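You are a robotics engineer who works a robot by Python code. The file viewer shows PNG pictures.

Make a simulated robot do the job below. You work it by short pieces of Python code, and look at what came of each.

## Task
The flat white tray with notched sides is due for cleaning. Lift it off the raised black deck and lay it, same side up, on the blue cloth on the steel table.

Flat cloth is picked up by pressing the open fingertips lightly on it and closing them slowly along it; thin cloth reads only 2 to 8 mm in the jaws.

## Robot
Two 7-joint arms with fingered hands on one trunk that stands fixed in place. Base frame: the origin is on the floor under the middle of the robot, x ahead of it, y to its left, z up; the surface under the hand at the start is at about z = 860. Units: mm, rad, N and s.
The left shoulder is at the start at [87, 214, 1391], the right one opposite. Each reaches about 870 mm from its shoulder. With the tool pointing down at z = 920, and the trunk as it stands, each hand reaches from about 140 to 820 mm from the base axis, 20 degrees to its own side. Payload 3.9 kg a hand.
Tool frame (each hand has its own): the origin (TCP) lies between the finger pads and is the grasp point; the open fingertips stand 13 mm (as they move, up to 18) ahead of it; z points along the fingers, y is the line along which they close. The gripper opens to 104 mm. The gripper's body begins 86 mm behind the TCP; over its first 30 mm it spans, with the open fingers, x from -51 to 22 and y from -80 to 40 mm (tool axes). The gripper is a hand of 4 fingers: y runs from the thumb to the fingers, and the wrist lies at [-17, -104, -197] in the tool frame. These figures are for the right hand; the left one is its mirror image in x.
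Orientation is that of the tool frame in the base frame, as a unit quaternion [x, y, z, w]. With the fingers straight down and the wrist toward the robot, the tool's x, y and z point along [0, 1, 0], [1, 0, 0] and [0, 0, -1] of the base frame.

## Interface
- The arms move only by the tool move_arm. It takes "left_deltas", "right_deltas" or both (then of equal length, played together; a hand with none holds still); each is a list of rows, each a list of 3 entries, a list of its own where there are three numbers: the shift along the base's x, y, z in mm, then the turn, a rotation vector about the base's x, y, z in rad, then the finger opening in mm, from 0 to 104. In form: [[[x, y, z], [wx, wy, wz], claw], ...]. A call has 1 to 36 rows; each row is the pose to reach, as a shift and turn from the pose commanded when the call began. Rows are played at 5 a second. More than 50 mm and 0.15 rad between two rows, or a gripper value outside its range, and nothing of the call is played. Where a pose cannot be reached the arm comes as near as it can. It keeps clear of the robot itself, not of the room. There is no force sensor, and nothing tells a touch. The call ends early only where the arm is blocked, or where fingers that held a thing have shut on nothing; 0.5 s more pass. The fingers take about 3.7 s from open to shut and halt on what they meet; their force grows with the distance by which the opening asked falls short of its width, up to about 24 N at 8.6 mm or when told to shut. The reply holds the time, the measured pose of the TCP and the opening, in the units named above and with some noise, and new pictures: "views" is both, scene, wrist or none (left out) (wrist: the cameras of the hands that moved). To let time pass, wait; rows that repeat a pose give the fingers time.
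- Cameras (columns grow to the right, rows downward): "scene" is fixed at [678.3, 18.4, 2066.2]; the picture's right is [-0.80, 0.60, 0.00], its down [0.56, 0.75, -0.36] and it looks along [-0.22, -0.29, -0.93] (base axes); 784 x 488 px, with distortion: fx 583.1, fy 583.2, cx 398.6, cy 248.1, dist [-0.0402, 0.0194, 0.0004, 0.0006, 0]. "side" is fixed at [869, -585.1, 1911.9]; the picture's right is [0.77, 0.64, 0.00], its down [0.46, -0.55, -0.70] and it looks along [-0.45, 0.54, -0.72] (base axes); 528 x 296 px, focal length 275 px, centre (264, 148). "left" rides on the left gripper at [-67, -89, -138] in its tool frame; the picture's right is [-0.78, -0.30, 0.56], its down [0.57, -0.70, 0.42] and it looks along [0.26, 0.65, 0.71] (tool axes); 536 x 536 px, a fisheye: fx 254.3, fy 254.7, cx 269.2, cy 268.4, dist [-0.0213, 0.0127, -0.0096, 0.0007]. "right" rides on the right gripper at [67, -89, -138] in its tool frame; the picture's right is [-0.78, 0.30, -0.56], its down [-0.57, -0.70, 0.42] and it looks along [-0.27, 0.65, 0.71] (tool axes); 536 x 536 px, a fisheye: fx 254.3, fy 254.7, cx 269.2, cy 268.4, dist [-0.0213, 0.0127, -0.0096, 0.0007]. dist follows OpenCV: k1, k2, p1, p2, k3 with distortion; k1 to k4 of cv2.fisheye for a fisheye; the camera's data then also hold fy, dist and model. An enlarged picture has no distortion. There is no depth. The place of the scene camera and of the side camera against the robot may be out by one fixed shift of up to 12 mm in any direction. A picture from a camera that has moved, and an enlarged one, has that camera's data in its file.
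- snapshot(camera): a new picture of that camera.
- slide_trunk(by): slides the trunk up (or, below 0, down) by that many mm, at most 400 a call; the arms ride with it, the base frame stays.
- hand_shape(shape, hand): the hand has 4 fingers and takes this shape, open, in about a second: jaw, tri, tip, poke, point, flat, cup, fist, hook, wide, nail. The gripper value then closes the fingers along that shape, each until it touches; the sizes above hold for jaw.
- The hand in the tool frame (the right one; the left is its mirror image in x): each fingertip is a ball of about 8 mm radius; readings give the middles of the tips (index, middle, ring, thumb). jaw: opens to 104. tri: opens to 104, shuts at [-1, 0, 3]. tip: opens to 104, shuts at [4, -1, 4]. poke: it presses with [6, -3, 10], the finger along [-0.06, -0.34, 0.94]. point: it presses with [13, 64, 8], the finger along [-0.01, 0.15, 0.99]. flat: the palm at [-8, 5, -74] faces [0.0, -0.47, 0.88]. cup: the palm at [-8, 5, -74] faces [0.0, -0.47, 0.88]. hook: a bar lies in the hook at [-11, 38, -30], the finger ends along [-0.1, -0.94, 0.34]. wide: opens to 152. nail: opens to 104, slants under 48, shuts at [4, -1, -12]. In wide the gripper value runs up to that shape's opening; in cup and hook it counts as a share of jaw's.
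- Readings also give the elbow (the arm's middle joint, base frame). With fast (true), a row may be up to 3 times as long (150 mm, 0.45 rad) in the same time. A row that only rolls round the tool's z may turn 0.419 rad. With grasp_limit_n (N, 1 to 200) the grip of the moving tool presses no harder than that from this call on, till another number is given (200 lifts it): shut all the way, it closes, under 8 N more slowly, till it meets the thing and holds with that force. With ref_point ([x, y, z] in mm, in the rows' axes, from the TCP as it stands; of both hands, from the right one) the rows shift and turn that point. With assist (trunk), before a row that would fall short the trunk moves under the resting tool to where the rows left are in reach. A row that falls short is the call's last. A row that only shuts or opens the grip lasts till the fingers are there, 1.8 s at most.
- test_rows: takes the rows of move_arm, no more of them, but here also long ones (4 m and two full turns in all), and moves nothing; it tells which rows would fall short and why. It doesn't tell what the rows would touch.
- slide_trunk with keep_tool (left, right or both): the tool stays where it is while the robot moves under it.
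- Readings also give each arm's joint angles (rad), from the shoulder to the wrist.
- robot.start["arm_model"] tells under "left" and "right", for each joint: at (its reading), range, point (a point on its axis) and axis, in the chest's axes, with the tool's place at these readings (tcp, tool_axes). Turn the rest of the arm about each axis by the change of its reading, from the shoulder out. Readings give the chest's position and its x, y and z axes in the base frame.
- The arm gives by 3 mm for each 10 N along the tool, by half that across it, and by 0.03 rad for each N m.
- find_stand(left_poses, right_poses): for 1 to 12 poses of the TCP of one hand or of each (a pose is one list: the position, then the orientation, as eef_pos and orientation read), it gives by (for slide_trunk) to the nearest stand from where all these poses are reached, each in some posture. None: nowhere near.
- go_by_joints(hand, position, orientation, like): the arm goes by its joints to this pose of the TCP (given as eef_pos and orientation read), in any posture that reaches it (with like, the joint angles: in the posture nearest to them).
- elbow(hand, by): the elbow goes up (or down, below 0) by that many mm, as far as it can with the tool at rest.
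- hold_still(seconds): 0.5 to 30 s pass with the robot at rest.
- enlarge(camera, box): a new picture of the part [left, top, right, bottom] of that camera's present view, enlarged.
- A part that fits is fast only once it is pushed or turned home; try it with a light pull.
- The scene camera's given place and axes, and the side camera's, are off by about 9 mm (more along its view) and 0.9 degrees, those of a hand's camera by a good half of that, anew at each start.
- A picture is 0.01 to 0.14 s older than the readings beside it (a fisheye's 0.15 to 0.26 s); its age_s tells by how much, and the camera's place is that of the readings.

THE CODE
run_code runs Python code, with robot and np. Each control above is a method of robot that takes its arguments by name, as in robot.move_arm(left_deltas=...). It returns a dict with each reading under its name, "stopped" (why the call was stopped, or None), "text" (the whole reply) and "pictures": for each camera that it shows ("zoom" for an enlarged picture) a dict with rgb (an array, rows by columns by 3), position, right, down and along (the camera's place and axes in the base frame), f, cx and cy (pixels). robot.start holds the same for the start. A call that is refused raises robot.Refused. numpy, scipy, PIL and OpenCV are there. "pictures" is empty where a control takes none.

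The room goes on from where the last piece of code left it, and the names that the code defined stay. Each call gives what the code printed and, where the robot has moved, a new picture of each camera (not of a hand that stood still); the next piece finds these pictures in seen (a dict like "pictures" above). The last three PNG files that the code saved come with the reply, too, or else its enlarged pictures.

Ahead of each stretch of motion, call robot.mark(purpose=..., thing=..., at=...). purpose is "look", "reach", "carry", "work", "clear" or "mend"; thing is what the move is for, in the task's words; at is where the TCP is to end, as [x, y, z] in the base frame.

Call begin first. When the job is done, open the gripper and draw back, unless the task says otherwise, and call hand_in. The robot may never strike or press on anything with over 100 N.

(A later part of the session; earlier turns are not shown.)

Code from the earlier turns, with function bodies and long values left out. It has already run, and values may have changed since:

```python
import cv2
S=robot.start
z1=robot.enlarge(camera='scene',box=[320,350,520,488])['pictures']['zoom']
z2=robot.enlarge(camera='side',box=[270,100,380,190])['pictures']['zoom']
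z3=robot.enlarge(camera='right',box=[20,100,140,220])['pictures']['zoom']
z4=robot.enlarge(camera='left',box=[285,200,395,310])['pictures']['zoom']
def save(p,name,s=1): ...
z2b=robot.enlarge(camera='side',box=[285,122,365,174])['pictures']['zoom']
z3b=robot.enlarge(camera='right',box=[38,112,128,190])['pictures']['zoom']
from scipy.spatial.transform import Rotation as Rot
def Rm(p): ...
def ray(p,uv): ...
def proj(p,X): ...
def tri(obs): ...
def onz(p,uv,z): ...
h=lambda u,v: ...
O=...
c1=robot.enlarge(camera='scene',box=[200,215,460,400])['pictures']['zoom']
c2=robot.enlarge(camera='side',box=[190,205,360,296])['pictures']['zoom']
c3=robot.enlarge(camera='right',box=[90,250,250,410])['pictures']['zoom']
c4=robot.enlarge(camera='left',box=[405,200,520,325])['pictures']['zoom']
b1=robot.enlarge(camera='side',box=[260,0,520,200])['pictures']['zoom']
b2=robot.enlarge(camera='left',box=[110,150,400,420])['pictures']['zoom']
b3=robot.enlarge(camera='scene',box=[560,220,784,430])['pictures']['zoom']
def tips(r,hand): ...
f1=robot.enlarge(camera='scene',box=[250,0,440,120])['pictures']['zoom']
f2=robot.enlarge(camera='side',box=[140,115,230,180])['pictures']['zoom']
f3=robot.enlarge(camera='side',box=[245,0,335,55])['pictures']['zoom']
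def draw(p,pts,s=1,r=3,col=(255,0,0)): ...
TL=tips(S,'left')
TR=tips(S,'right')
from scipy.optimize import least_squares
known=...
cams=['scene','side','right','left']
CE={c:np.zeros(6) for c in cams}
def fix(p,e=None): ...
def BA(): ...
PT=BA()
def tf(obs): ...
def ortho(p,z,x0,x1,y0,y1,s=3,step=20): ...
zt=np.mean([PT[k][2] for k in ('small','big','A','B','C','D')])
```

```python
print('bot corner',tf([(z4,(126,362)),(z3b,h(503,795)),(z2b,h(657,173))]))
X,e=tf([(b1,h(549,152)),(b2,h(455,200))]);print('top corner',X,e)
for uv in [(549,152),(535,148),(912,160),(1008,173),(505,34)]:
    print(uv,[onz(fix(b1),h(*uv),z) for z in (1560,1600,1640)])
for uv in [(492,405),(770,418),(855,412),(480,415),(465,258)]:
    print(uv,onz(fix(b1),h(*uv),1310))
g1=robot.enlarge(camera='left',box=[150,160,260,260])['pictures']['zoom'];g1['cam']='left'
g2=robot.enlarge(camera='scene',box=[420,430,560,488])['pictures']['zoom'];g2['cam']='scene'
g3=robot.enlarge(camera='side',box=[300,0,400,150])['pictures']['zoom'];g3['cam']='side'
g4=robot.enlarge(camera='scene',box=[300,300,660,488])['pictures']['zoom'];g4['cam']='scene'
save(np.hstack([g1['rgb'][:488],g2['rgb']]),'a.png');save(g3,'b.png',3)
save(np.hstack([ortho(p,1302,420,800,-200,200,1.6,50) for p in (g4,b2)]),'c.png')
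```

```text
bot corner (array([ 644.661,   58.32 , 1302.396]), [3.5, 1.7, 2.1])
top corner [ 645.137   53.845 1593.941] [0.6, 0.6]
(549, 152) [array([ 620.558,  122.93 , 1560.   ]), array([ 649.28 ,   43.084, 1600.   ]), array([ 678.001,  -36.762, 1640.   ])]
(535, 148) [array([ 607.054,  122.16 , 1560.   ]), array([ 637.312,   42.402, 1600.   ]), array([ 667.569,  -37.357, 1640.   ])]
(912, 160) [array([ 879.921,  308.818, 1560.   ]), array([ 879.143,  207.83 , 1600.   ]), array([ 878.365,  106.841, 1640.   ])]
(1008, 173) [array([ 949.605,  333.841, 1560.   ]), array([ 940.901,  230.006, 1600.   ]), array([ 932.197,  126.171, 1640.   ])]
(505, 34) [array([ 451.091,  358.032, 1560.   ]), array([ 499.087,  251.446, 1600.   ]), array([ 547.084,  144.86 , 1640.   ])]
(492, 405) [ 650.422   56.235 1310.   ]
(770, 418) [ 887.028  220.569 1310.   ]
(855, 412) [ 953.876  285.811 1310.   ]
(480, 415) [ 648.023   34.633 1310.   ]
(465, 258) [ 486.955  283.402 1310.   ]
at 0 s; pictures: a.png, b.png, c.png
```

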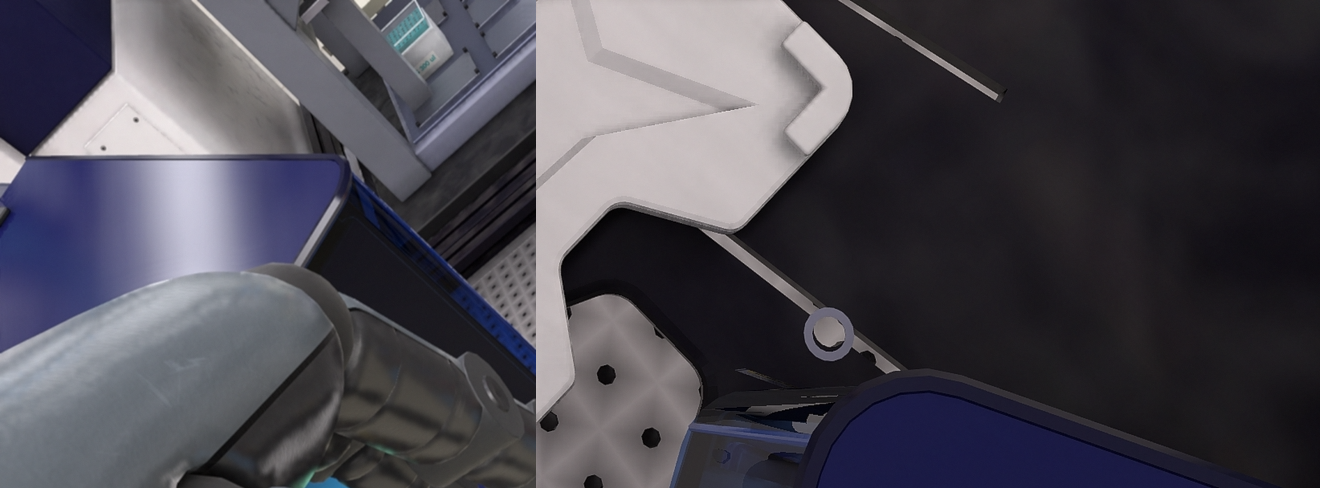

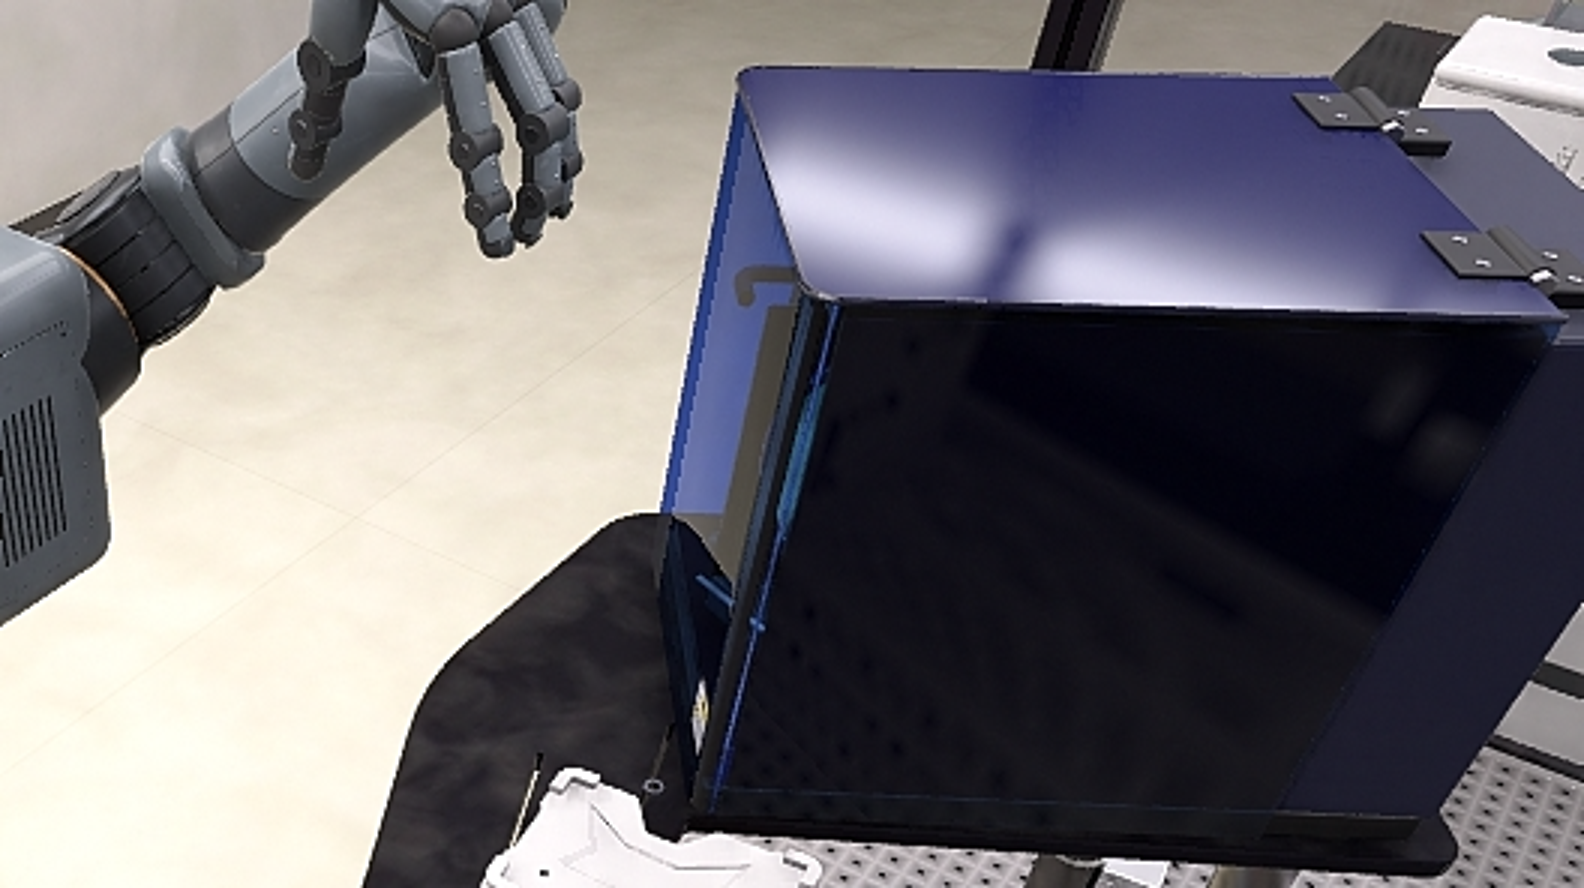

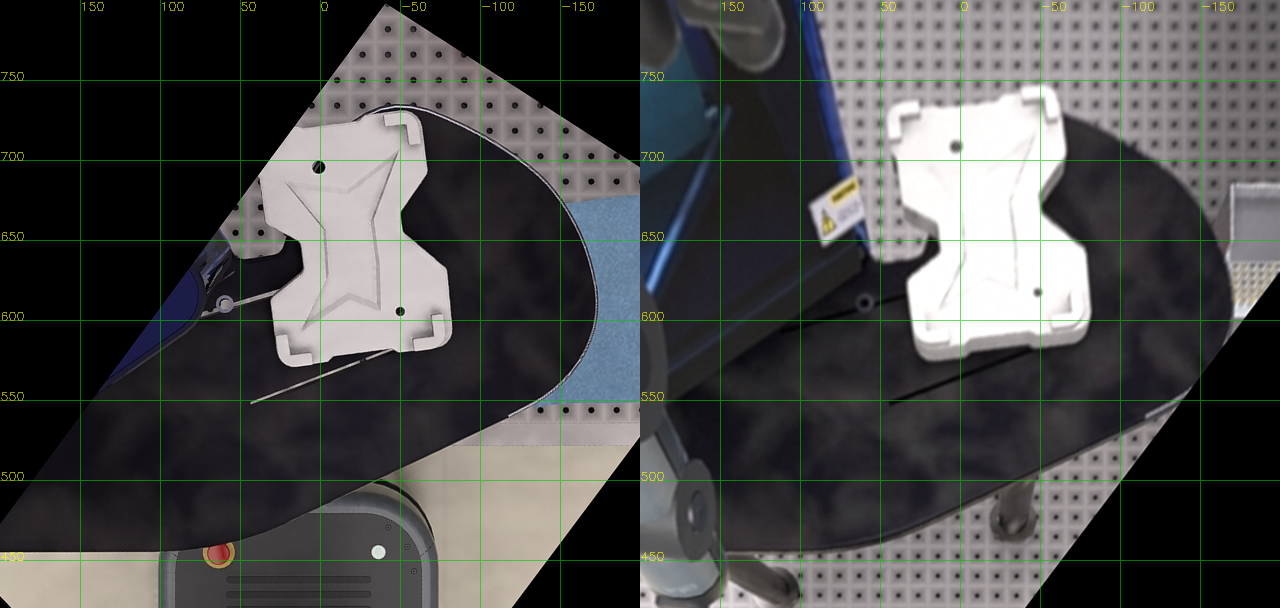

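```python
for uv in [(905-536,369),(870-536,376),(840-536,396),(815-536,428),(795-536,486),(1000-536,391),(1250-536,484)]:
    print(onz(fix(g2),uv,1594))
N={k:onz(fix(z1),uv,1317) for k,uv in dict(Lo_near=(518,372),Lb_near=(443,353),Lb_far=(408,388),Lo_far=(415,465),Ro_near=(292,151),Rb_near=(285,250),Rb_far=(262,275),Ro_far=(177,279)).items()}
for k in N: print(k,N[k])
R0=Rot.from_matrix(np.array([[0,1,0],[1,0,0],[0,0,-1.]]).T)
def Rg(yaw,tilt=0): return Rot.from_euler('z',yaw,degrees=True)*R0*Rot.from_euler('x',-tilt,degrees=True)
print(Rg(105,5).as_matrix())
cur_p=np.array(S['right_eef_pos']);cur_R=Rot.from_quat(S['right_orientation'])
def row(p,R,g): return [list(map(float,np.array(p)-cur_p)),list(map(float,(R*cur_R.inv()).as_rotvec())),float(g)]
for yaw in (97,105):
    rows=[row([651,-60,1380],Rg(yaw,4),80),row([651,-19,1345],Rg(yaw,4),80),row([651,-19,1318],Rg(yaw,4),80),row([651,-40,1370],Rg(yaw,4),80),row([580,-320,1370],Rg(yaw,4),80),row([570,-320,880],Rg(yaw-6,4),80)]
    print(robot.test_rows(right_deltas=rows)['text'])
rows[-1]=row([570,-320,880],Rg(9,4),80)
print(robot.test_rows(right_deltas=rows)['text'])
```

```text
[ 631.606   55.564 1594.   ]
[ 635.983   53.421 1594.   ]
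[ 640.846   52.948 1594.   ]
[ 646.094   54.042 1594.   ]
[ 652.79    58.023 1594.   ]
[ 623.058   65.339 1594.   ]
[ 603.703   94.037 1594.   ]
Lo_near [ 614.752   31.294 1317.   ]
Lb_near [ 631.796   10.896 1317.   ]
Lb_far [ 648.544   12.732 1317.   ]
Lo_far [ 661.666   33.767 1317.   ]
Ro_near [ 633.214  -76.059 1317.   ]
Rb_near [ 655.572  -49.774 1317.   ]
Rb_far [ 667.12   -47.756 1317.   ]
Ro_far [ 692.037  -64.572 1317.   ]
[[-0.966 -0.258 -0.023]
 [-0.259  0.962  0.084]
 [ 0.     0.087 -0.996]]
every row is in reach
right fingertips at the last pose, as now bent (base frame): [[557.0, -261.0, 882.0], [580.0, -259.0, 881.0], [604.0, -260.0, 885.0], [571.0, -379.0, 876.0]]
every row is in reach
right fingertips at the last pose, as now bent (base frame): [[549.0, -263.0, 882.0], [571.0, -258.0, 881.0], [595.0, -256.0, 885.0], [579.0, -379.0, 876.0]]
every row is in reach
right fingertips at the last pose, as now bent (base frame): [[626.0, -299.0, 882.0], [631.0, -321.0, 881.0], [633.0, -345.0, 885.0], [511.0, -329.0, 876.0]]
at 0 s; pictures: scene, side
```

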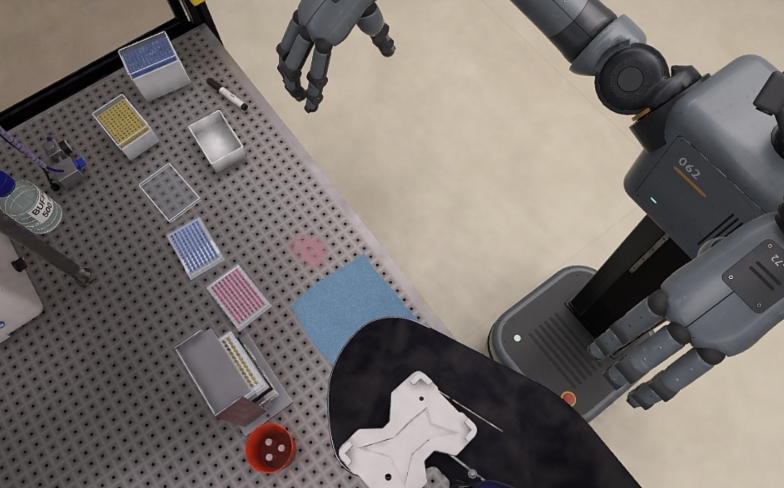

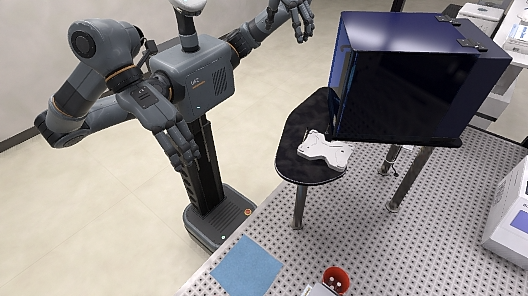

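```python
robot.mark(purpose='reach',thing='flat white tray with notched sides',at=[651,-19,1318])
r=robot.hand_shape(shape='tri',hand='right');print(r['text'])
f1b=robot.enlarge(camera='scene',box=[250,0,440,120])['pictures']['zoom'];f1b['cam']='scene'
f2b=robot.enlarge(camera='side',box=[120,90,240,180])['pictures']['zoom'];f2b['cam']='side'
save(f1b,'a.png');save(f2b,'b.png',2)
```

```text
time: 0.9
left_eef_pos: [434.4, 47.8, 1586.7]
left_orientation: [0.707, 0.707, 0.0, 0.0]
left_finger_gap: 103.9
left_shape: jaw
left_fingertips: [[-12.0, 58.9, 2.9], [11.2, 59.9, 4.6], [34.9, 60.2, -0.5], [0.5, -59.7, 0.8]]
left_joint angles: [2.129, 0.993, -0.916, 1.412, -1.564, 1.977, -2.229]
left_elbow: [279.1, 331.9, 1572.5]
right_eef_pos: [467.1, -384.8, 1503.6]
right_orientation: [0.706, 0.708, 0.0, -0.001]
right_finger_gap: 103.7
right_shape: tri
right_fingertips: [[11.6, 58.8, 2.8], [-10.9, 59.6, 4.5], [-29.7, -6.7, -50.6], [-0.3, -60.2, 1.1]]
right_joint angles: [0.843, 1.723, 0.051, 1.88, 1.728, -1.752, 0.543]
right_elbow: [136.3, -496.5, 1448.3]
trunk travel left (down, up): [-814.0, 126.0]
chest position: [0.3, 0.2, 1361.7]
chest axes: [[1.0, 0.0001, -0.0001], [-0.0001, 1.0, 0.0001], [0.0001, -0.0001, 1.0]]
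at 1 s; pictures: scene, side, a.png, b.png
```

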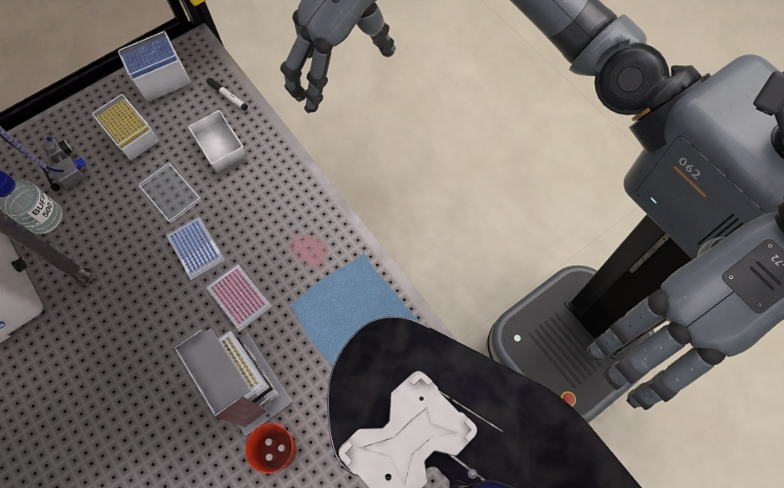

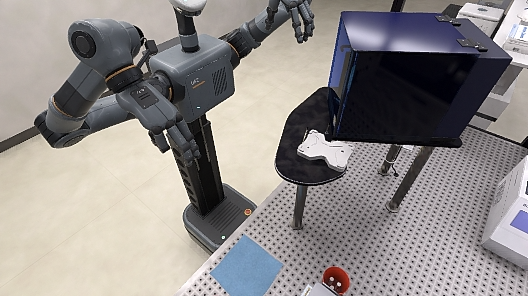

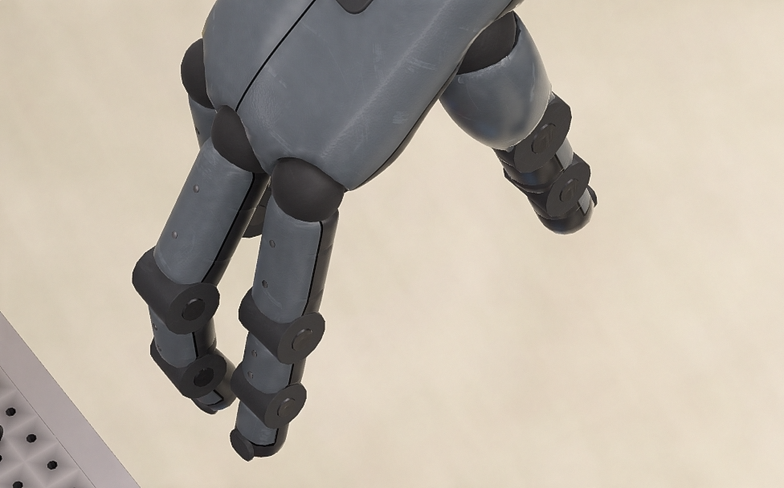

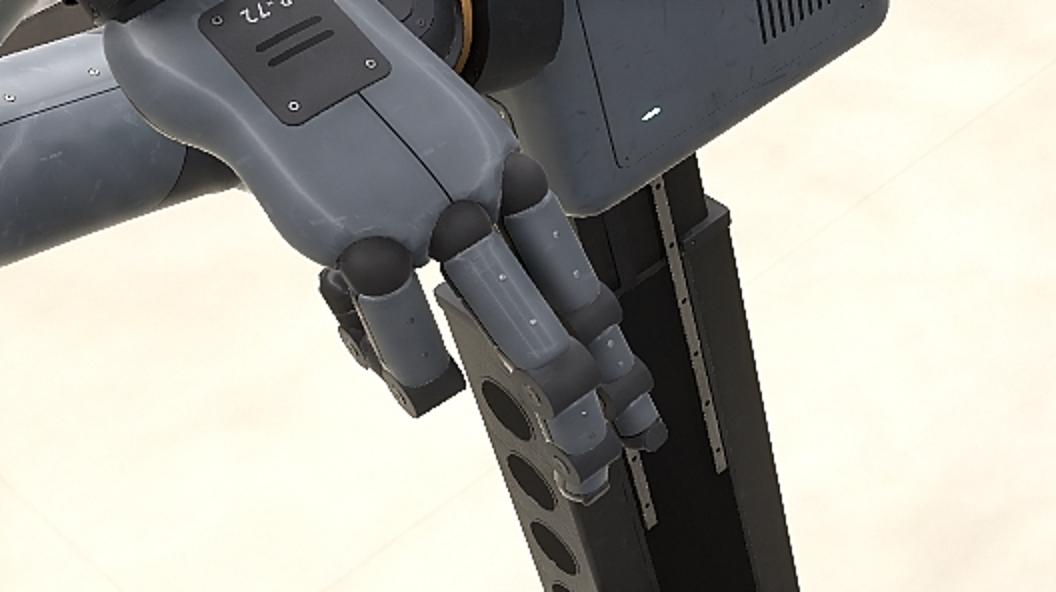

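```python
from scipy.spatial.transform import Slerp
from scipy.special import comb
cur_g=104.
def bez(P,t):
    P=np.array(P,float);n=len(P)-1
    return sum(comb(n,i)*t**i*(1-t)**(n-i)*P[i] for i in range(n+1))
def plan(ctrl,R,g,n):
    P=[cur_p]+list(ctrl);ts=np.linspace(0,1,400);C=np.array([bez(P,t) for t in ts])
    L=np.r_[0,np.cumsum(np.linalg.norm(np.diff(C,axis=0),axis=1))]
    sl=Slerp([0,1],Rot.concatenate([cur_R,R]));out=[]
    for i in range(1,n+1):
        t=i/n;s=min(1,3*t*t-2*t**3)
        out.append((bez(P,np.interp(s*L[-1],L,ts)),sl(s),cur_g+(g-cur_g)*s))
    return out
def go(pl,views='both',**kw):
    global cur_p,cur_R,cur_g,r
    r=robot.move_arm(right_deltas=[row(*q) for q in pl],views=views,**kw)
    cur_p,cur_R,cur_g=np.array(pl[-1][0],float),pl[-1][1],pl[-1][2]
    print('stopped',r['stopped']);print(r['text']);return r
pl=plan([[640,-230,1420],[661,-60,1358]],Rg(105,3),80,20)
print(robot.test_rows(right_deltas=[row(*q) for q in pl])['text'])
go(pl)
```

```text
every row is in reach
right fingertips at the last pose, as now bent (base frame): [[634.0, -6.0, 1359.0], [656.0, 1.0, 1358.0], [692.0, -61.0, 1409.0], [676.0, -117.0, 1355.0]]
stopped None
time: 5.4
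left_eef_pos: [434.7, 48.0, 1586.5]
left_orientation: [0.707, 0.707, 0.0, 0.0]
left_finger_gap: 103.9
left_shape: jaw
left_fingertips: [[-12.0, 58.9, 2.9], [11.2, 59.9, 4.6], [34.9, 60.2, -0.5], [0.5, -59.7, 0.8]]
left_joint angles: [2.129, 0.993, -0.916, 1.41, -1.564, 1.977, -2.229]
left_elbow: [279.1, 331.9, 1572.5]
right_eef_pos: [660.9, -57.4, 1358.7]
right_orientation: [-0.129, 0.991, 0.026, -0.005]
right_finger_gap: 80.1
right_shape: tri
right_fingertips: [[10.7, 48.6, 4.0], [-11.2, 48.2, 4.5], [-30.1, -7.3, -54.5], [-1.1, -49.1, 3.4]]
right_joint angles: [1.672, 0.417, -0.527, 0.56, 1.693, -1.874, -1.162]
right_elbow: [374.3, -220.4, 1441.6]
right joints allow a turn about the tool's z of: [3.316, 0.0]
trunk travel left (down, up): [-814.0, 126.0]
chest position: [0.3, 0.5, 1361.7]
chest axes: [[1.0, 0.0, -0.0001], [0.0, 1.0, -0.0002], [0.0001, 0.0002, 1.0]]
at 5 s; pictures: scene, right, side
```

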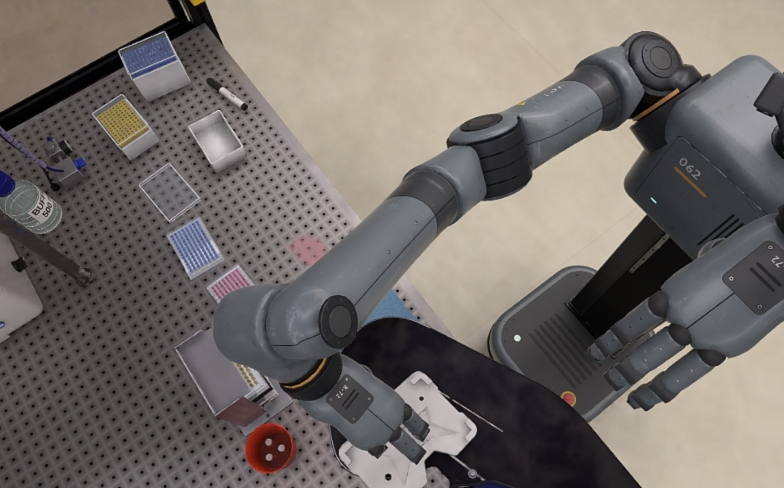

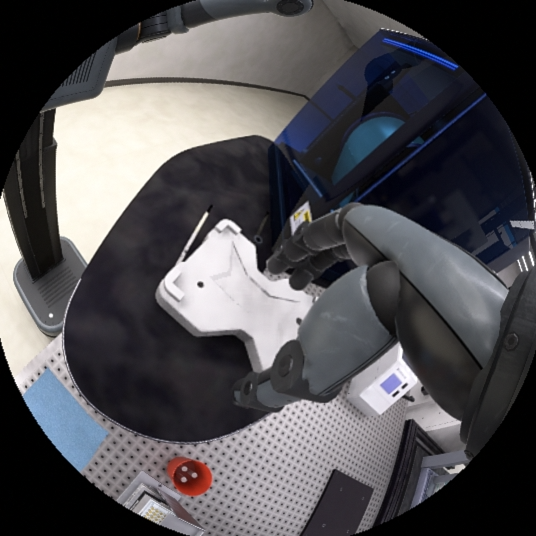

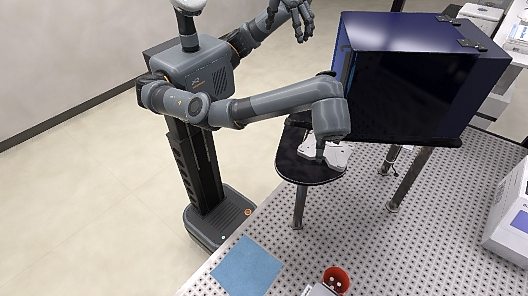

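```python
def enl(cam,box):
    global rr
    rr=robot.enlarge(camera=cam,box=box);p=rr['pictures']['zoom'];p['cam']=cam;return p
e1=enl('scene',[330,370,510,488]);e2=enl('side',[285,120,365,176]);e3=enl('right',[145,190,335,420])
print(rr['text'])
TR2=tips(r,'right');print(TR2)
pts=list(TR2)+list(N.values())+[PT[k] for k in ('small','big','A','B','C','D','ring','slotend')]
save(draw(e1,pts,1.5),'a.png');save(draw(e2,pts,2),'b.png');save(draw(e3,pts,2),'c.png')
save(draw(fix(e1),pts,1.5),'a.png');save(draw(fix(e2),pts,2),'b.png');save(draw(fix(e3),pts,2),'c.png')
print(e3['position'],r['pictures']['right']['position'],e3['along'],r['pictures']['right']['along'])
```

```text
1.90 times; it has an f, cx and cy of its own
[[ 638.07   -13.023 1357.309]
 [ 659.333   -7.776 1356.718]
 [ 692.768  -59.479 1412.641]
 [ 674.455 -104.346 1352.706]]
[ 620.6 -168.  1491.3] [ 620.6 -168.  1491.3] [ 0.079  0.73  -0.679] [ 0.079  0.73  -0.679]
at 5 s; pictures: a.png, b.png, c.png
```

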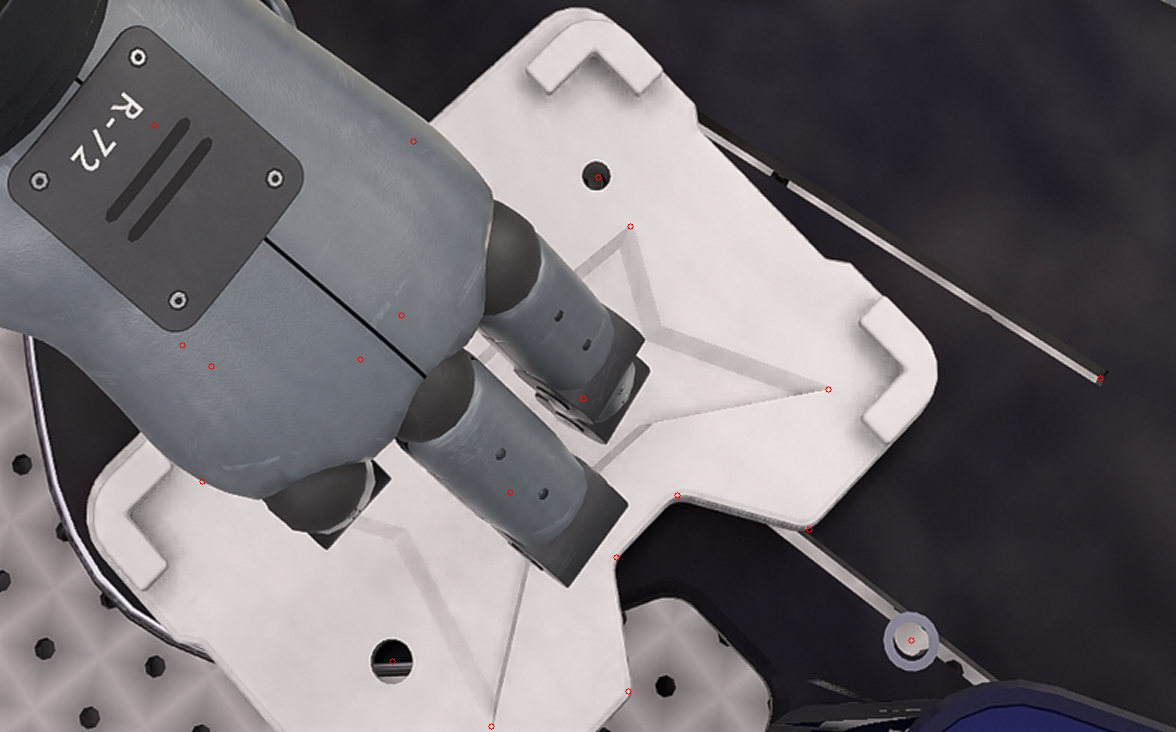

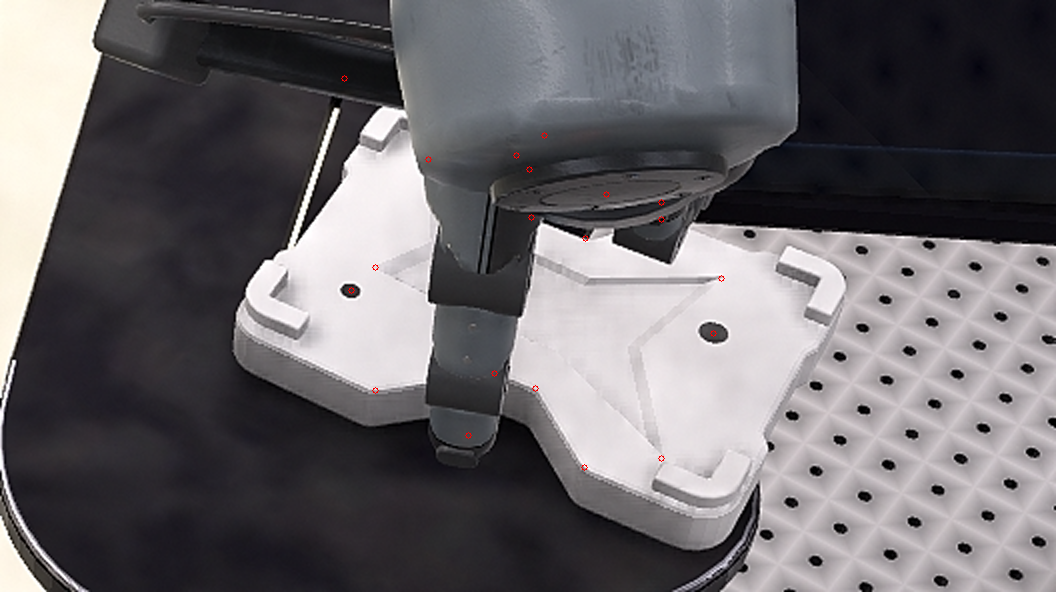

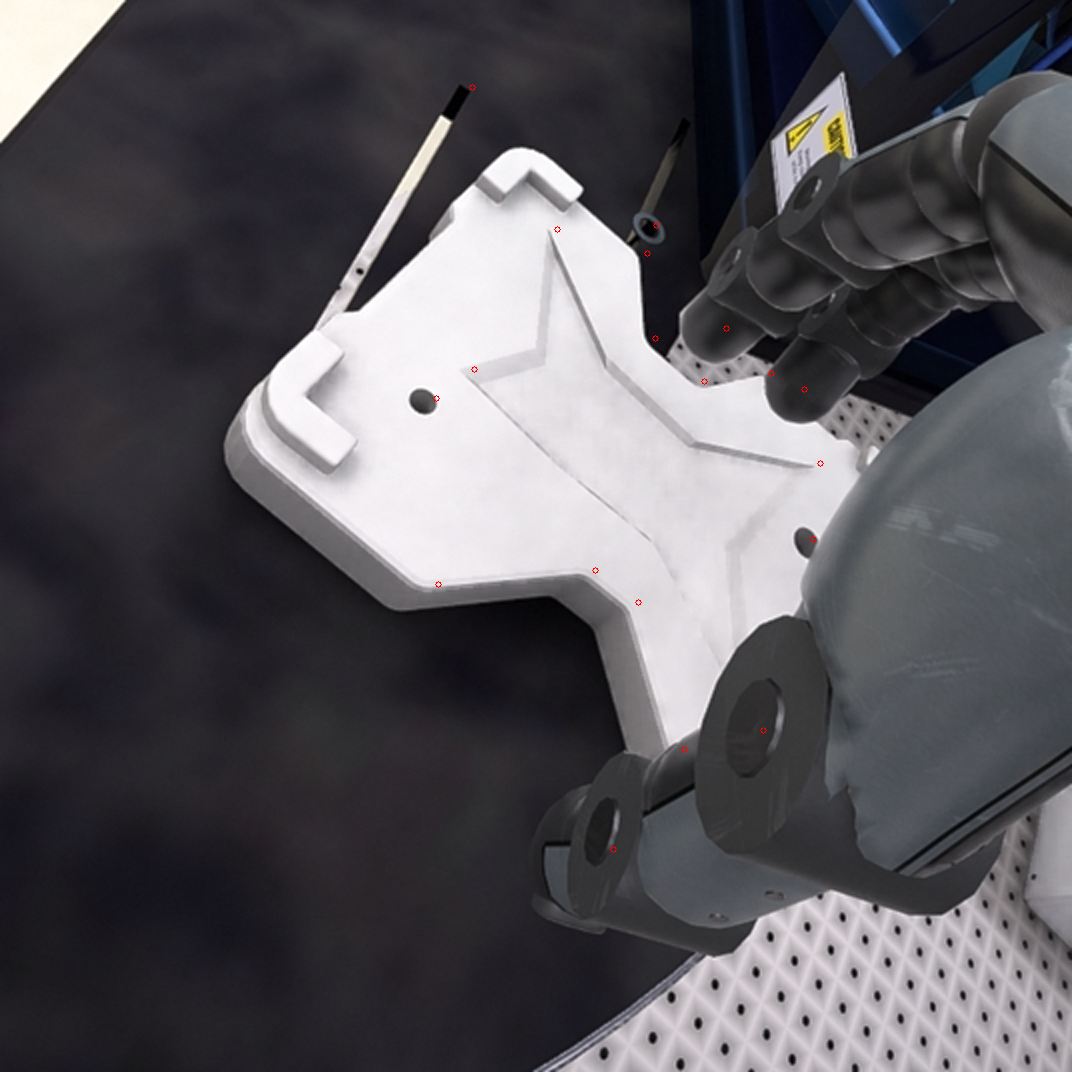

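```python
for k,uv in dict(small=(423,401),A=(461,370),B=(548,228),D=(814,466),ring=(649,229),slotend=(464,87)).items(): O[k].append((e3,h(*uv)))
known+=[(e3,h(715,327),TR2[0],1.0),(e3,h(800,386),TR2[1],1.0),(e2,h(461,434),TR2[3],1.0),(e3,h(585,845),TR2[3],2.5)]
PT=BA()
for k,o in O.items(): print(k,tf(o))
zt=np.mean([PT[k][2] for k in ('small','big','A','B','C','D')]);print(zt)
N={k:onz(fix(z1),uv,zt) for k,uv in dict(Lo_near=(518,372),Lb_near=(443,353),Lb_far=(408,388),Lo_far=(415,465),Ro_near=(292,151),Rb_near=(285,250),Rb_far=(262,275),Ro_far=(177,279)).items()}
for k in N: print(k,N[k])
for p,uv,X,s in known:
    o,d=ray(fix(p),uv);print(p['cam'],(o+d*((X-o)@d))-X)
Rr=Rot.from_quat(r['right_orientation']);pr=np.array(r['right_eef_pos'])
KN=[Rr.inv().apply(onz(fix(e1),(u/1.5,v/1.5),z)-pr) for u,v,z in [(627,504,1398),(568,587,1398),(650,371,1375),(607,444,1375)]]
print(KN)
X,e=tf([(b1,h(549,152)),(b2,h(455,200))]);print('top corner',X,e)
BOX=np.array([onz(fix(g2),uv,X[2]) for uv in [(1250-536,484),(1000-536,391),(905-536,369),(870-536,376),(840-536,396),(815-536,428),(795-536,486)]]);print(BOX)
print('tray bottom',tf([(e3,h(400,610)),(e2,h(366,425))]),tf([(e3,h(553,596)),(z2b,h(486,417))]))
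print('box bottom',onz(fix(e3),h(703,272),1302),onz(fix(z2b),h(625,163),1302),onz(fix(z2b),h(650,174),1302))
```

```text
scene [ 1.686  3.681 -3.575  0.013 -0.018  0.003]
side [ 8.341 -2.277  0.463 -0.002 -0.     0.011]
right [ 0.891 -1.878  7.28   0.    -0.001  0.01 ]
left [-5.944  1.868 -7.205 -0.004 -0.002 -0.005]
30.193942369947223
small (array([ 607.615,  -48.546, 1317.207]), [0.3, 0.2, 0.3, 0.3, 0.2])
big (array([ 695.889,    1.047, 1317.219]), [0.2, 0.3, 0.4, 0.1])
A (array([ 608.147,  -36.803, 1317.635]), [0.1, 0.4, 0.5, 0.9, 0.3])
B (array([ 595.628,   12.209, 1317.242]), [0.1, 0.4, 0.2, 0.3, 0.4])
C (array([ 706.8  ,  -48.48 , 1316.229]), [0.2, 0.4, 0.3])
D (array([ 687.448,   22.106, 1317.307]), [0.5, 0.1, 0.2, 0.5, 0.1])
P1 (array([ 474.341, -420.607,  861.953]), [0.4, 0.9, 1.2, 0.8])
P2 (array([ 672.344, -419.013,  855.664]), [0.4, 0.5, 0.7])
P3 (array([ 468.823, -225.124,  863.306]), [0.2, 0.4, 0.2])
P4 (array([ 667.026, -221.707,  862.108]), [0.9, 0.8, 1.0])
ring (array([ 610.958,   59.195, 1301.766]), [0.0, 0.1, 0.4, 0.9, 0.6])
slotend (array([ 547.779,   43.357, 1301.41 ]), [0.6, 0.2, 0.5, 0.6, 0.3])
1317.1397002159836
Lo_near [ 615.3     30.492 1317.14 ]
Lb_near [ 632.315   10.102 1317.14 ]
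Lb_far [ 649.051   11.928 1317.14 ]
Lo_far [ 662.173   32.941 1317.14 ]
Ro_near [ 633.681  -76.802 1317.14 ]
Rb_near [ 656.039  -50.544 1317.14 ]
Rb_far [ 667.581  -48.535 1317.14 ]
Ro_far [ 692.476  -65.361 1317.14 ]
scene [ 0.114 -0.743  0.49 ]
scene [ 0.69  -0.42   0.124]
scene [-0.519  0.586 -0.172]
scene [-0.495 -3.04   0.131]
side [0.052 0.64  0.276]
side [-0.438 -0.64   0.086]
side [ 0.658 -0.259 -0.657]
side [-0.025  0.013  0.053]
side [ 0.215 -0.022 -0.288]
side [ 0.005 -0.78  -1.493]
right [-0.043 -0.148 -0.174]
right [0.589 0.623 0.917]
side [-1.093 -0.931 -0.394]
right [-1.523 -0.416 -0.762]
[array([ -1.572,  68.491, -35.735]), array([-18.939,  68.799, -35.775]), array([ 20.765,  56.175, -13.283]), array([  5.612,  57.814, -13.245])]
top corner [ 645.634   53.337 1594.171] [0.6, 0.6]
[[ 603.895   93.549 1594.171]
 [ 623.195   64.897 1594.171]
 [ 631.722   55.134 1594.171]
 [ 636.09    52.993 1594.171]
 [ 640.946   52.519 1594.171]
 [ 646.186   53.609 1594.171]
 [ 652.875   57.581 1594.171]]
tray bottom (array([ 633.952,  -77.662, 1304.035]), [0.6, 0.6]) (array([ 656.713,  -50.656, 1302.891]), [0.2, 0.2])
box bottom [ 631.828   62.743 1302.   ] [ 636.901   58.268 1302.   ] [ 644.601   58.682 1302.   ]
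at 5 s; pictures: none, as the robot has not moved
```

```python
print(tf([(z4,(76,305)),(z3b,h(428,645))]),tf([(z4,(103,335)),(z3b,h(459,725)),(z2b,h(633,64))]))
print(tf([(z4,(42,357)),(z3b,h(303,595)),(e3,h(843,72))]),tf([(z4,(74,388)),(z3b,h(346,684)),(e3,h(770,143))]))
def plane(p,a,b):
    o,d1=ray(fix(p),a);_,d2=ray(fix(p),b);n=np.cross(d1,d2);n/=np.linalg.norm(n);return n,n@o
n1,d1=plane(z2b,h(657,173),h(700,0));n2,d2=plane(z3b,h(505,793),h(215,0))
for z in (1310,1350,1400): print('blue edge',z,np.linalg.solve([n1[:2],n2[:2]],[d1-n1[2]*z,d2-n2[2]*z]))
def segd(P,a,b):
    a=a[:2];b=b[:2];P=P[:2];t=np.clip((P-a)@(b-a)/((b-a)@(b-a)),0,1);return np.linalg.norm(P-a-t*(b-a))
def pd(P,L): return min(segd(P,L[i],L[i+1]) for i in range(len(L)-1))
LN=[N[k] for k in ('Lo_near','Lb_near','Lb_far','Lo_far')];RN=[N[k] for k in ('Ro_near','Rb_near','Rb_far','Ro_far')]
T80=np.array([[10.7,48.6,4.0],[-11.2,48.2,4.5],[-1.1,-49.1,3.4],[-1.6,68.6,-36],[-19,68.6,-36]])
T104=np.array([[11.6,58.8,2.8],[-10.9,59.6,4.5],[-0.3,-60.2,1.1],[-1.6,75,-38],[-19,75,-38]])
def ev(p,R,g):
    T=T80+(T104-T80)*(g-80)/24;W=np.array(p)+R.apply(T)
    print(W);print('tip clear',pd(W[0],LN)-8,pd(W[1],LN)-8,pd(W[2],RN)-8,'knuckle',min(pd(W[3]+(W[4]-W[3])*t,BOX) for t in np.linspace(0,1,10)))
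ev([653.8,-21,1315.5],Rg(104,2),94)
```

```text
(array([ 633.368,   50.474, 1372.3  ]), [1.5, 1.5]) (array([ 634.615,   52.29 , 1341.358]), [1.1, 1.0, 0.7])
(array([ 617.756,   74.009, 1373.008]), [0.6, 0.8, 0.3]) (array([ 617.77 ,   75.175, 1341.801]), [0.2, 0.4, 0.2])
blue edge 1310 [647.097  57.01 ]
blue edge 1350 [647.127  56.851]
blue edge 1400 [647.164  56.652]
[[ 629.692   29.294 1314.106]
 [ 651.198   35.008 1312.917]
 [ 667.834  -74.668 1311.503]
 [ 638.178   48.27  1355.168]
 [ 655.061   52.48  1355.168]]
tip clear 2.2818360468727157 2.4032037848789205 13.510120412528646 knuckle 3.2918939262212956
at 5 s; pictures: none, as the robot has not moved
```

```python
RG=Rg(104,1.5)
G=np.array([655.3,-27.0,1315.5]);ev(G,RG,103)
print(rr.keys())
off=np.array([0,2.0,0.5])
pl=plan([G+[0,0,19]-off],RG,103,7)
go(pl,views='none')
TR3=tips(r,'right');print(TR3);print(pd(TR3[0],LN)-8,pd(TR3[1],LN)-8)
ev(r['right_eef_pos'],Rot.from_quat(r['right_orientation']),r['right_finger_gap'])
e4=enl('scene',[360,410,490,488]);e5=enl('right',[170,170,350,350]);e6=enl('left',[280,215,360,295])
pts=list(TR3)+list(N.values())+[PT[k] for k in ('small','big','A','B','C','D','ring','slotend')]+[np.r_[b[:2],1372] for b in BOX]
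save(draw(fix(e4),pts,1.5),'a.png');save(draw(fix(e5),pts,2),'b.png');save(draw(fix(e6),pts,2),'c.png')
```

```text
[[ 629.946   26.897 1314.179]
 [ 651.561   33.103 1312.549]
 [ 670.063  -84.832 1312.741]
 [ 639.019   44.913 1355.36 ]
 [ 655.902   49.122 1355.36 ]]
tip clear 0.9410652325103435 1.0865709433146584 20.682719181182616 knuckle 6.731393728234138
dict_keys(['stopped', 'text', '1.90 times; it has an f, cx and cy of its own', 'pictures'])
stopped None
time: 7.2
left_eef_pos: [434.9, 47.8, 1586.5]
left_orientation: [0.707, 0.707, 0.0, 0.0]
left_finger_gap: 103.9
left_shape: jaw
left_fingertips: [[-12.0, 58.9, 2.9], [11.2, 59.9, 4.6], [34.9, 60.2, -0.5], [0.5, -59.7, 0.8]]
left_joint angles: [2.129, 0.993, -0.916, 1.41, -1.566, 1.977, -2.229]
left_elbow: [279.1, 331.9, 1572.5]
right_eef_pos: [656.0, -28.3, 1335.9]
right_orientation: [-0.12, 0.993, 0.016, -0.001]
right_finger_gap: 101.6
right_shape: tri
right_fingertips: [[13.1, 58.4, 3.5], [-10.4, 59.9, 4.3], [-30.1, -7.3, -54.5], [0.1, -59.3, 2.3]]
right_joint angles: [1.562, 0.419, -0.536, 0.771, 1.681, -1.803, -1.042]
right_elbow: [380.0, -227.2, 1409.8]
right joints allow a turn about the tool's z of: [3.316, 0.0]
trunk travel left (down, up): [-814.0, 126.0]
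chest position: [0.6, 0.4, 1361.7]
chest axes: [[1.0, 0.0, -0.0003], [0.0, 1.0, -0.0001], [0.0003, 0.0001, 1.0]]
[[ 629.35    25.379 1334.246]
 [ 651.812   32.458 1333.538]
 [ 687.289  -29.934 1390.194]
 [ 670.01   -85.814 1331.704]]
-0.4879730584720603 0.5317731751945214
[[ 631.046   25.138 1334.809]
 [ 652.669   31.193 1333.293]
 [ 670.432  -85.527 1332.681]
 [ 640.067   43.072 1376.063]
 [ 656.967   47.216 1376.095]]
tip clear 0.6589546024179782 -0.864879291076857 21.051500630590755 knuckle 8.796137609765324
at 7 s; pictures: scene, right, side, a.png, b.png, c.png
```

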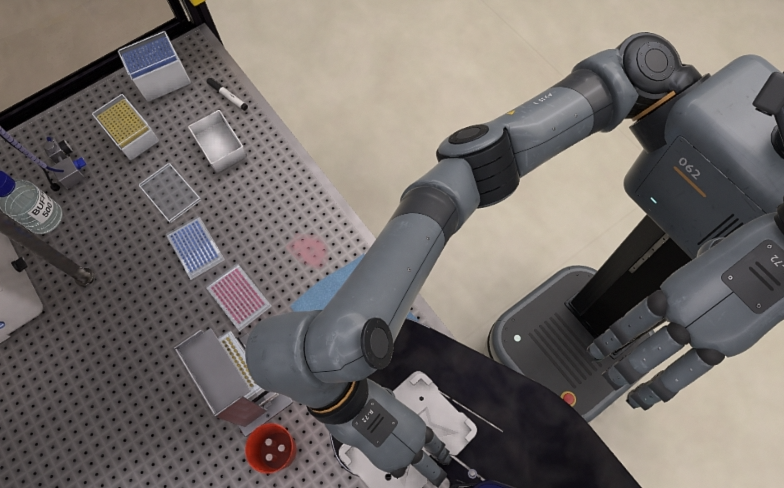

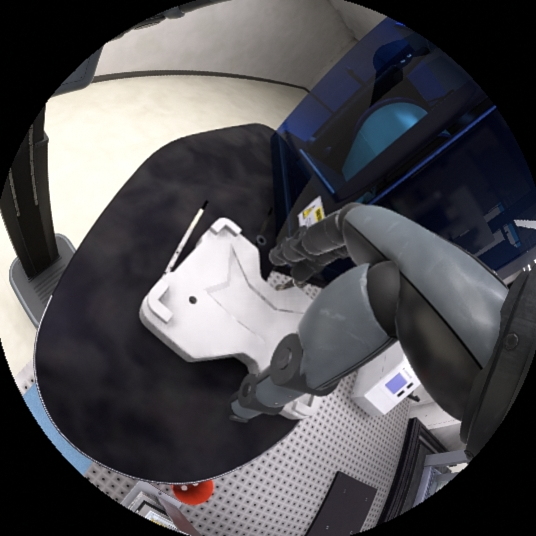

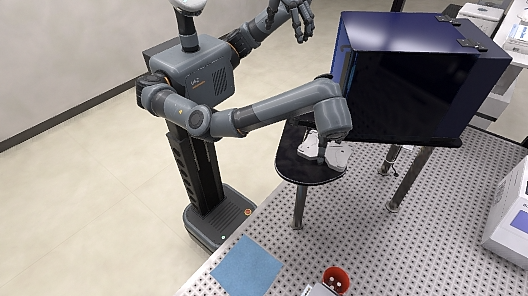

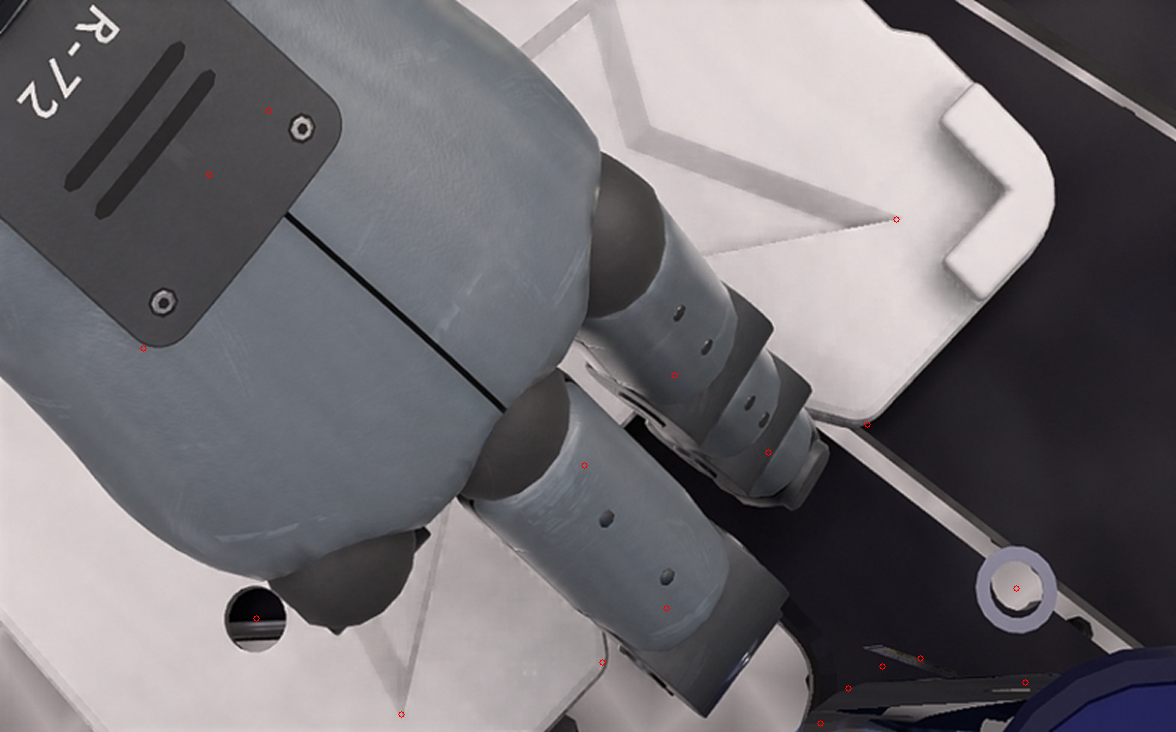

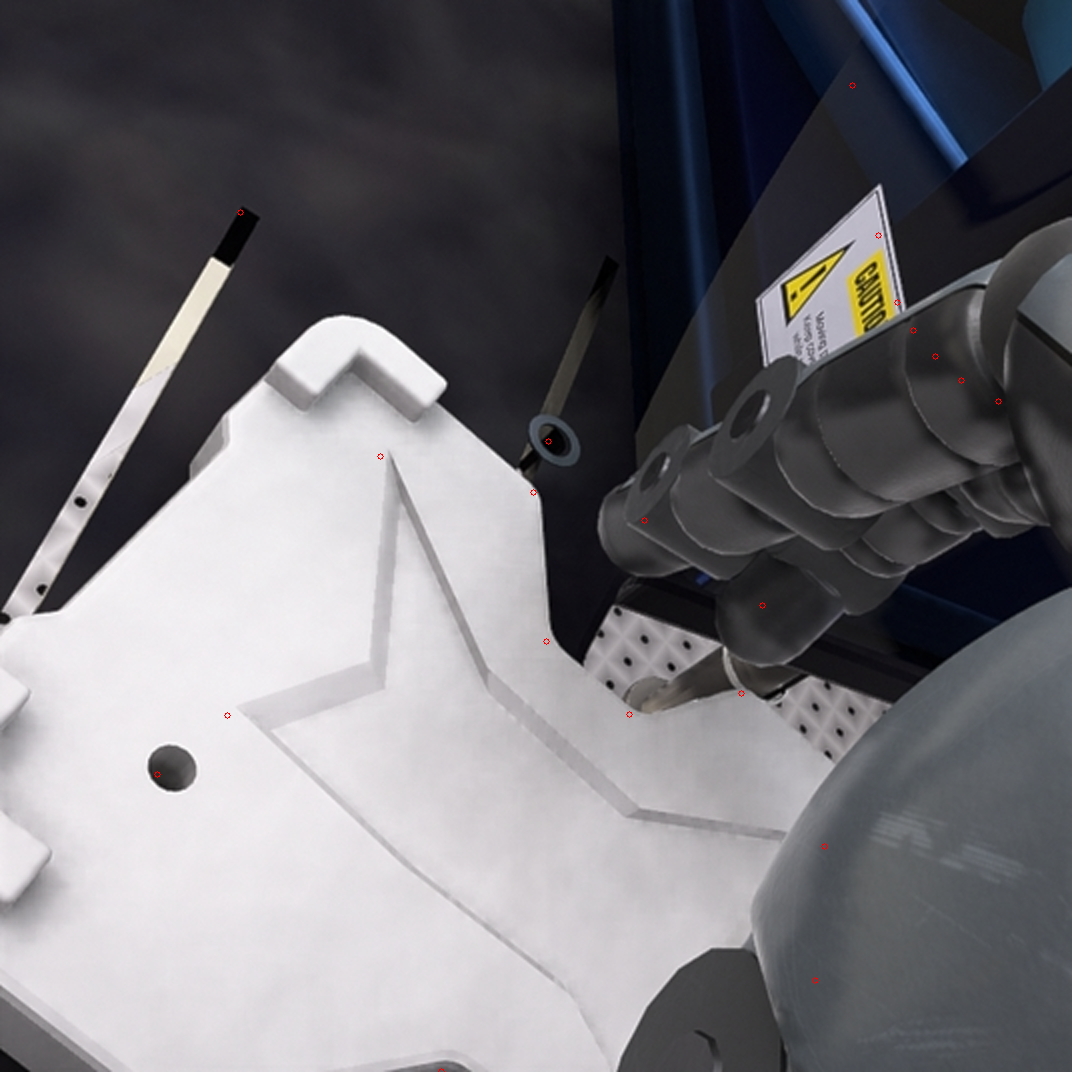

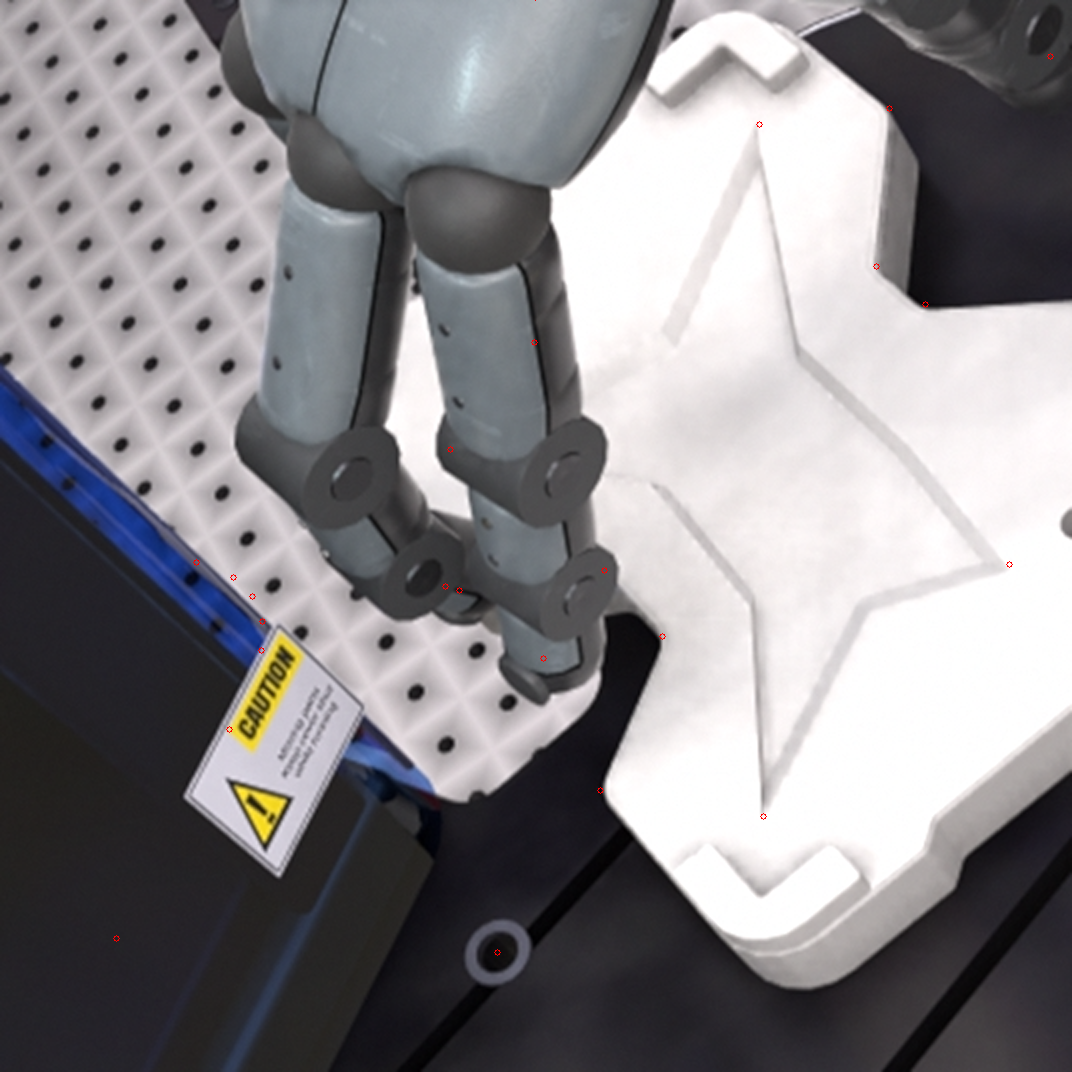

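```python
p0=cur_p.copy()
pl=plan([p0+[-0.3,3.8,-4],p0+[-0.3,3.8,-10],p0+[-0.3,3.6,-20]],RG,103,5)
go(pl,views='none')
TR3=tips(r,'right');print(TR3);print(pd(TR3[0],LN)-8,pd(TR3[1],LN)-8)
e4=enl('side',[285,120,365,176]);e5=enl('right',[150,190,350,430]);e6=enl('left',[285,205,385,305])
save(e4,'a.png',2);save(e5,'b.png',2);save(e6,'c.png',2)
```

```text
stopped None
time: 8.5
left_eef_pos: [434.9, 47.9, 1586.4]
left_orientation: [0.707, 0.707, 0.0, 0.0]
left_finger_gap: 103.9
left_shape: jaw
left_fingertips: [[-12.0, 58.9, 2.9], [11.2, 59.9, 4.6], [34.9, 60.2, -0.5], [0.5, -59.7, 0.8]]
left_joint angles: [2.128, 0.993, -0.916, 1.412, -1.564, 1.977, -2.229]
left_elbow: [281.1, 332.7, 1573.6]
right_eef_pos: [655.9, -23.9, 1314.5]
right_orientation: [-0.12, 0.993, 0.016, -0.001]
right_finger_gap: 102.2
right_shape: tri
right_fingertips: [[13.1, 58.4, 3.5], [-10.4, 59.9, 4.3], [-30.1, -7.3, -54.5], [-0.1, -59.3, 0.1]]
right_joint angles: [1.522, 0.431, -0.578, 0.824, 1.707, -1.759, -1.037]
right_elbow: [380.8, -235.2, 1396.9]
right joints allow a turn about the tool's z of: [3.316, -0.175]
trunk travel left (down, up): [-814.0, 126.0]
chest position: [0.5, 0.5, 1361.9]
chest axes: [[1.0, 0.0, -0.0002], [0.0, 1.0, -0.0001], [0.0002, 0.0001, 1.0]]
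[[ 629.25    29.779 1312.846]
 [ 651.712   36.858 1312.138]
 [ 687.189  -25.534 1368.794]
 [ 670.117  -81.436 1312.503]]
2.254330360327753 2.9471829187381307
at 9 s; pictures: scene, right, side, a.png, b.png, c.png
```

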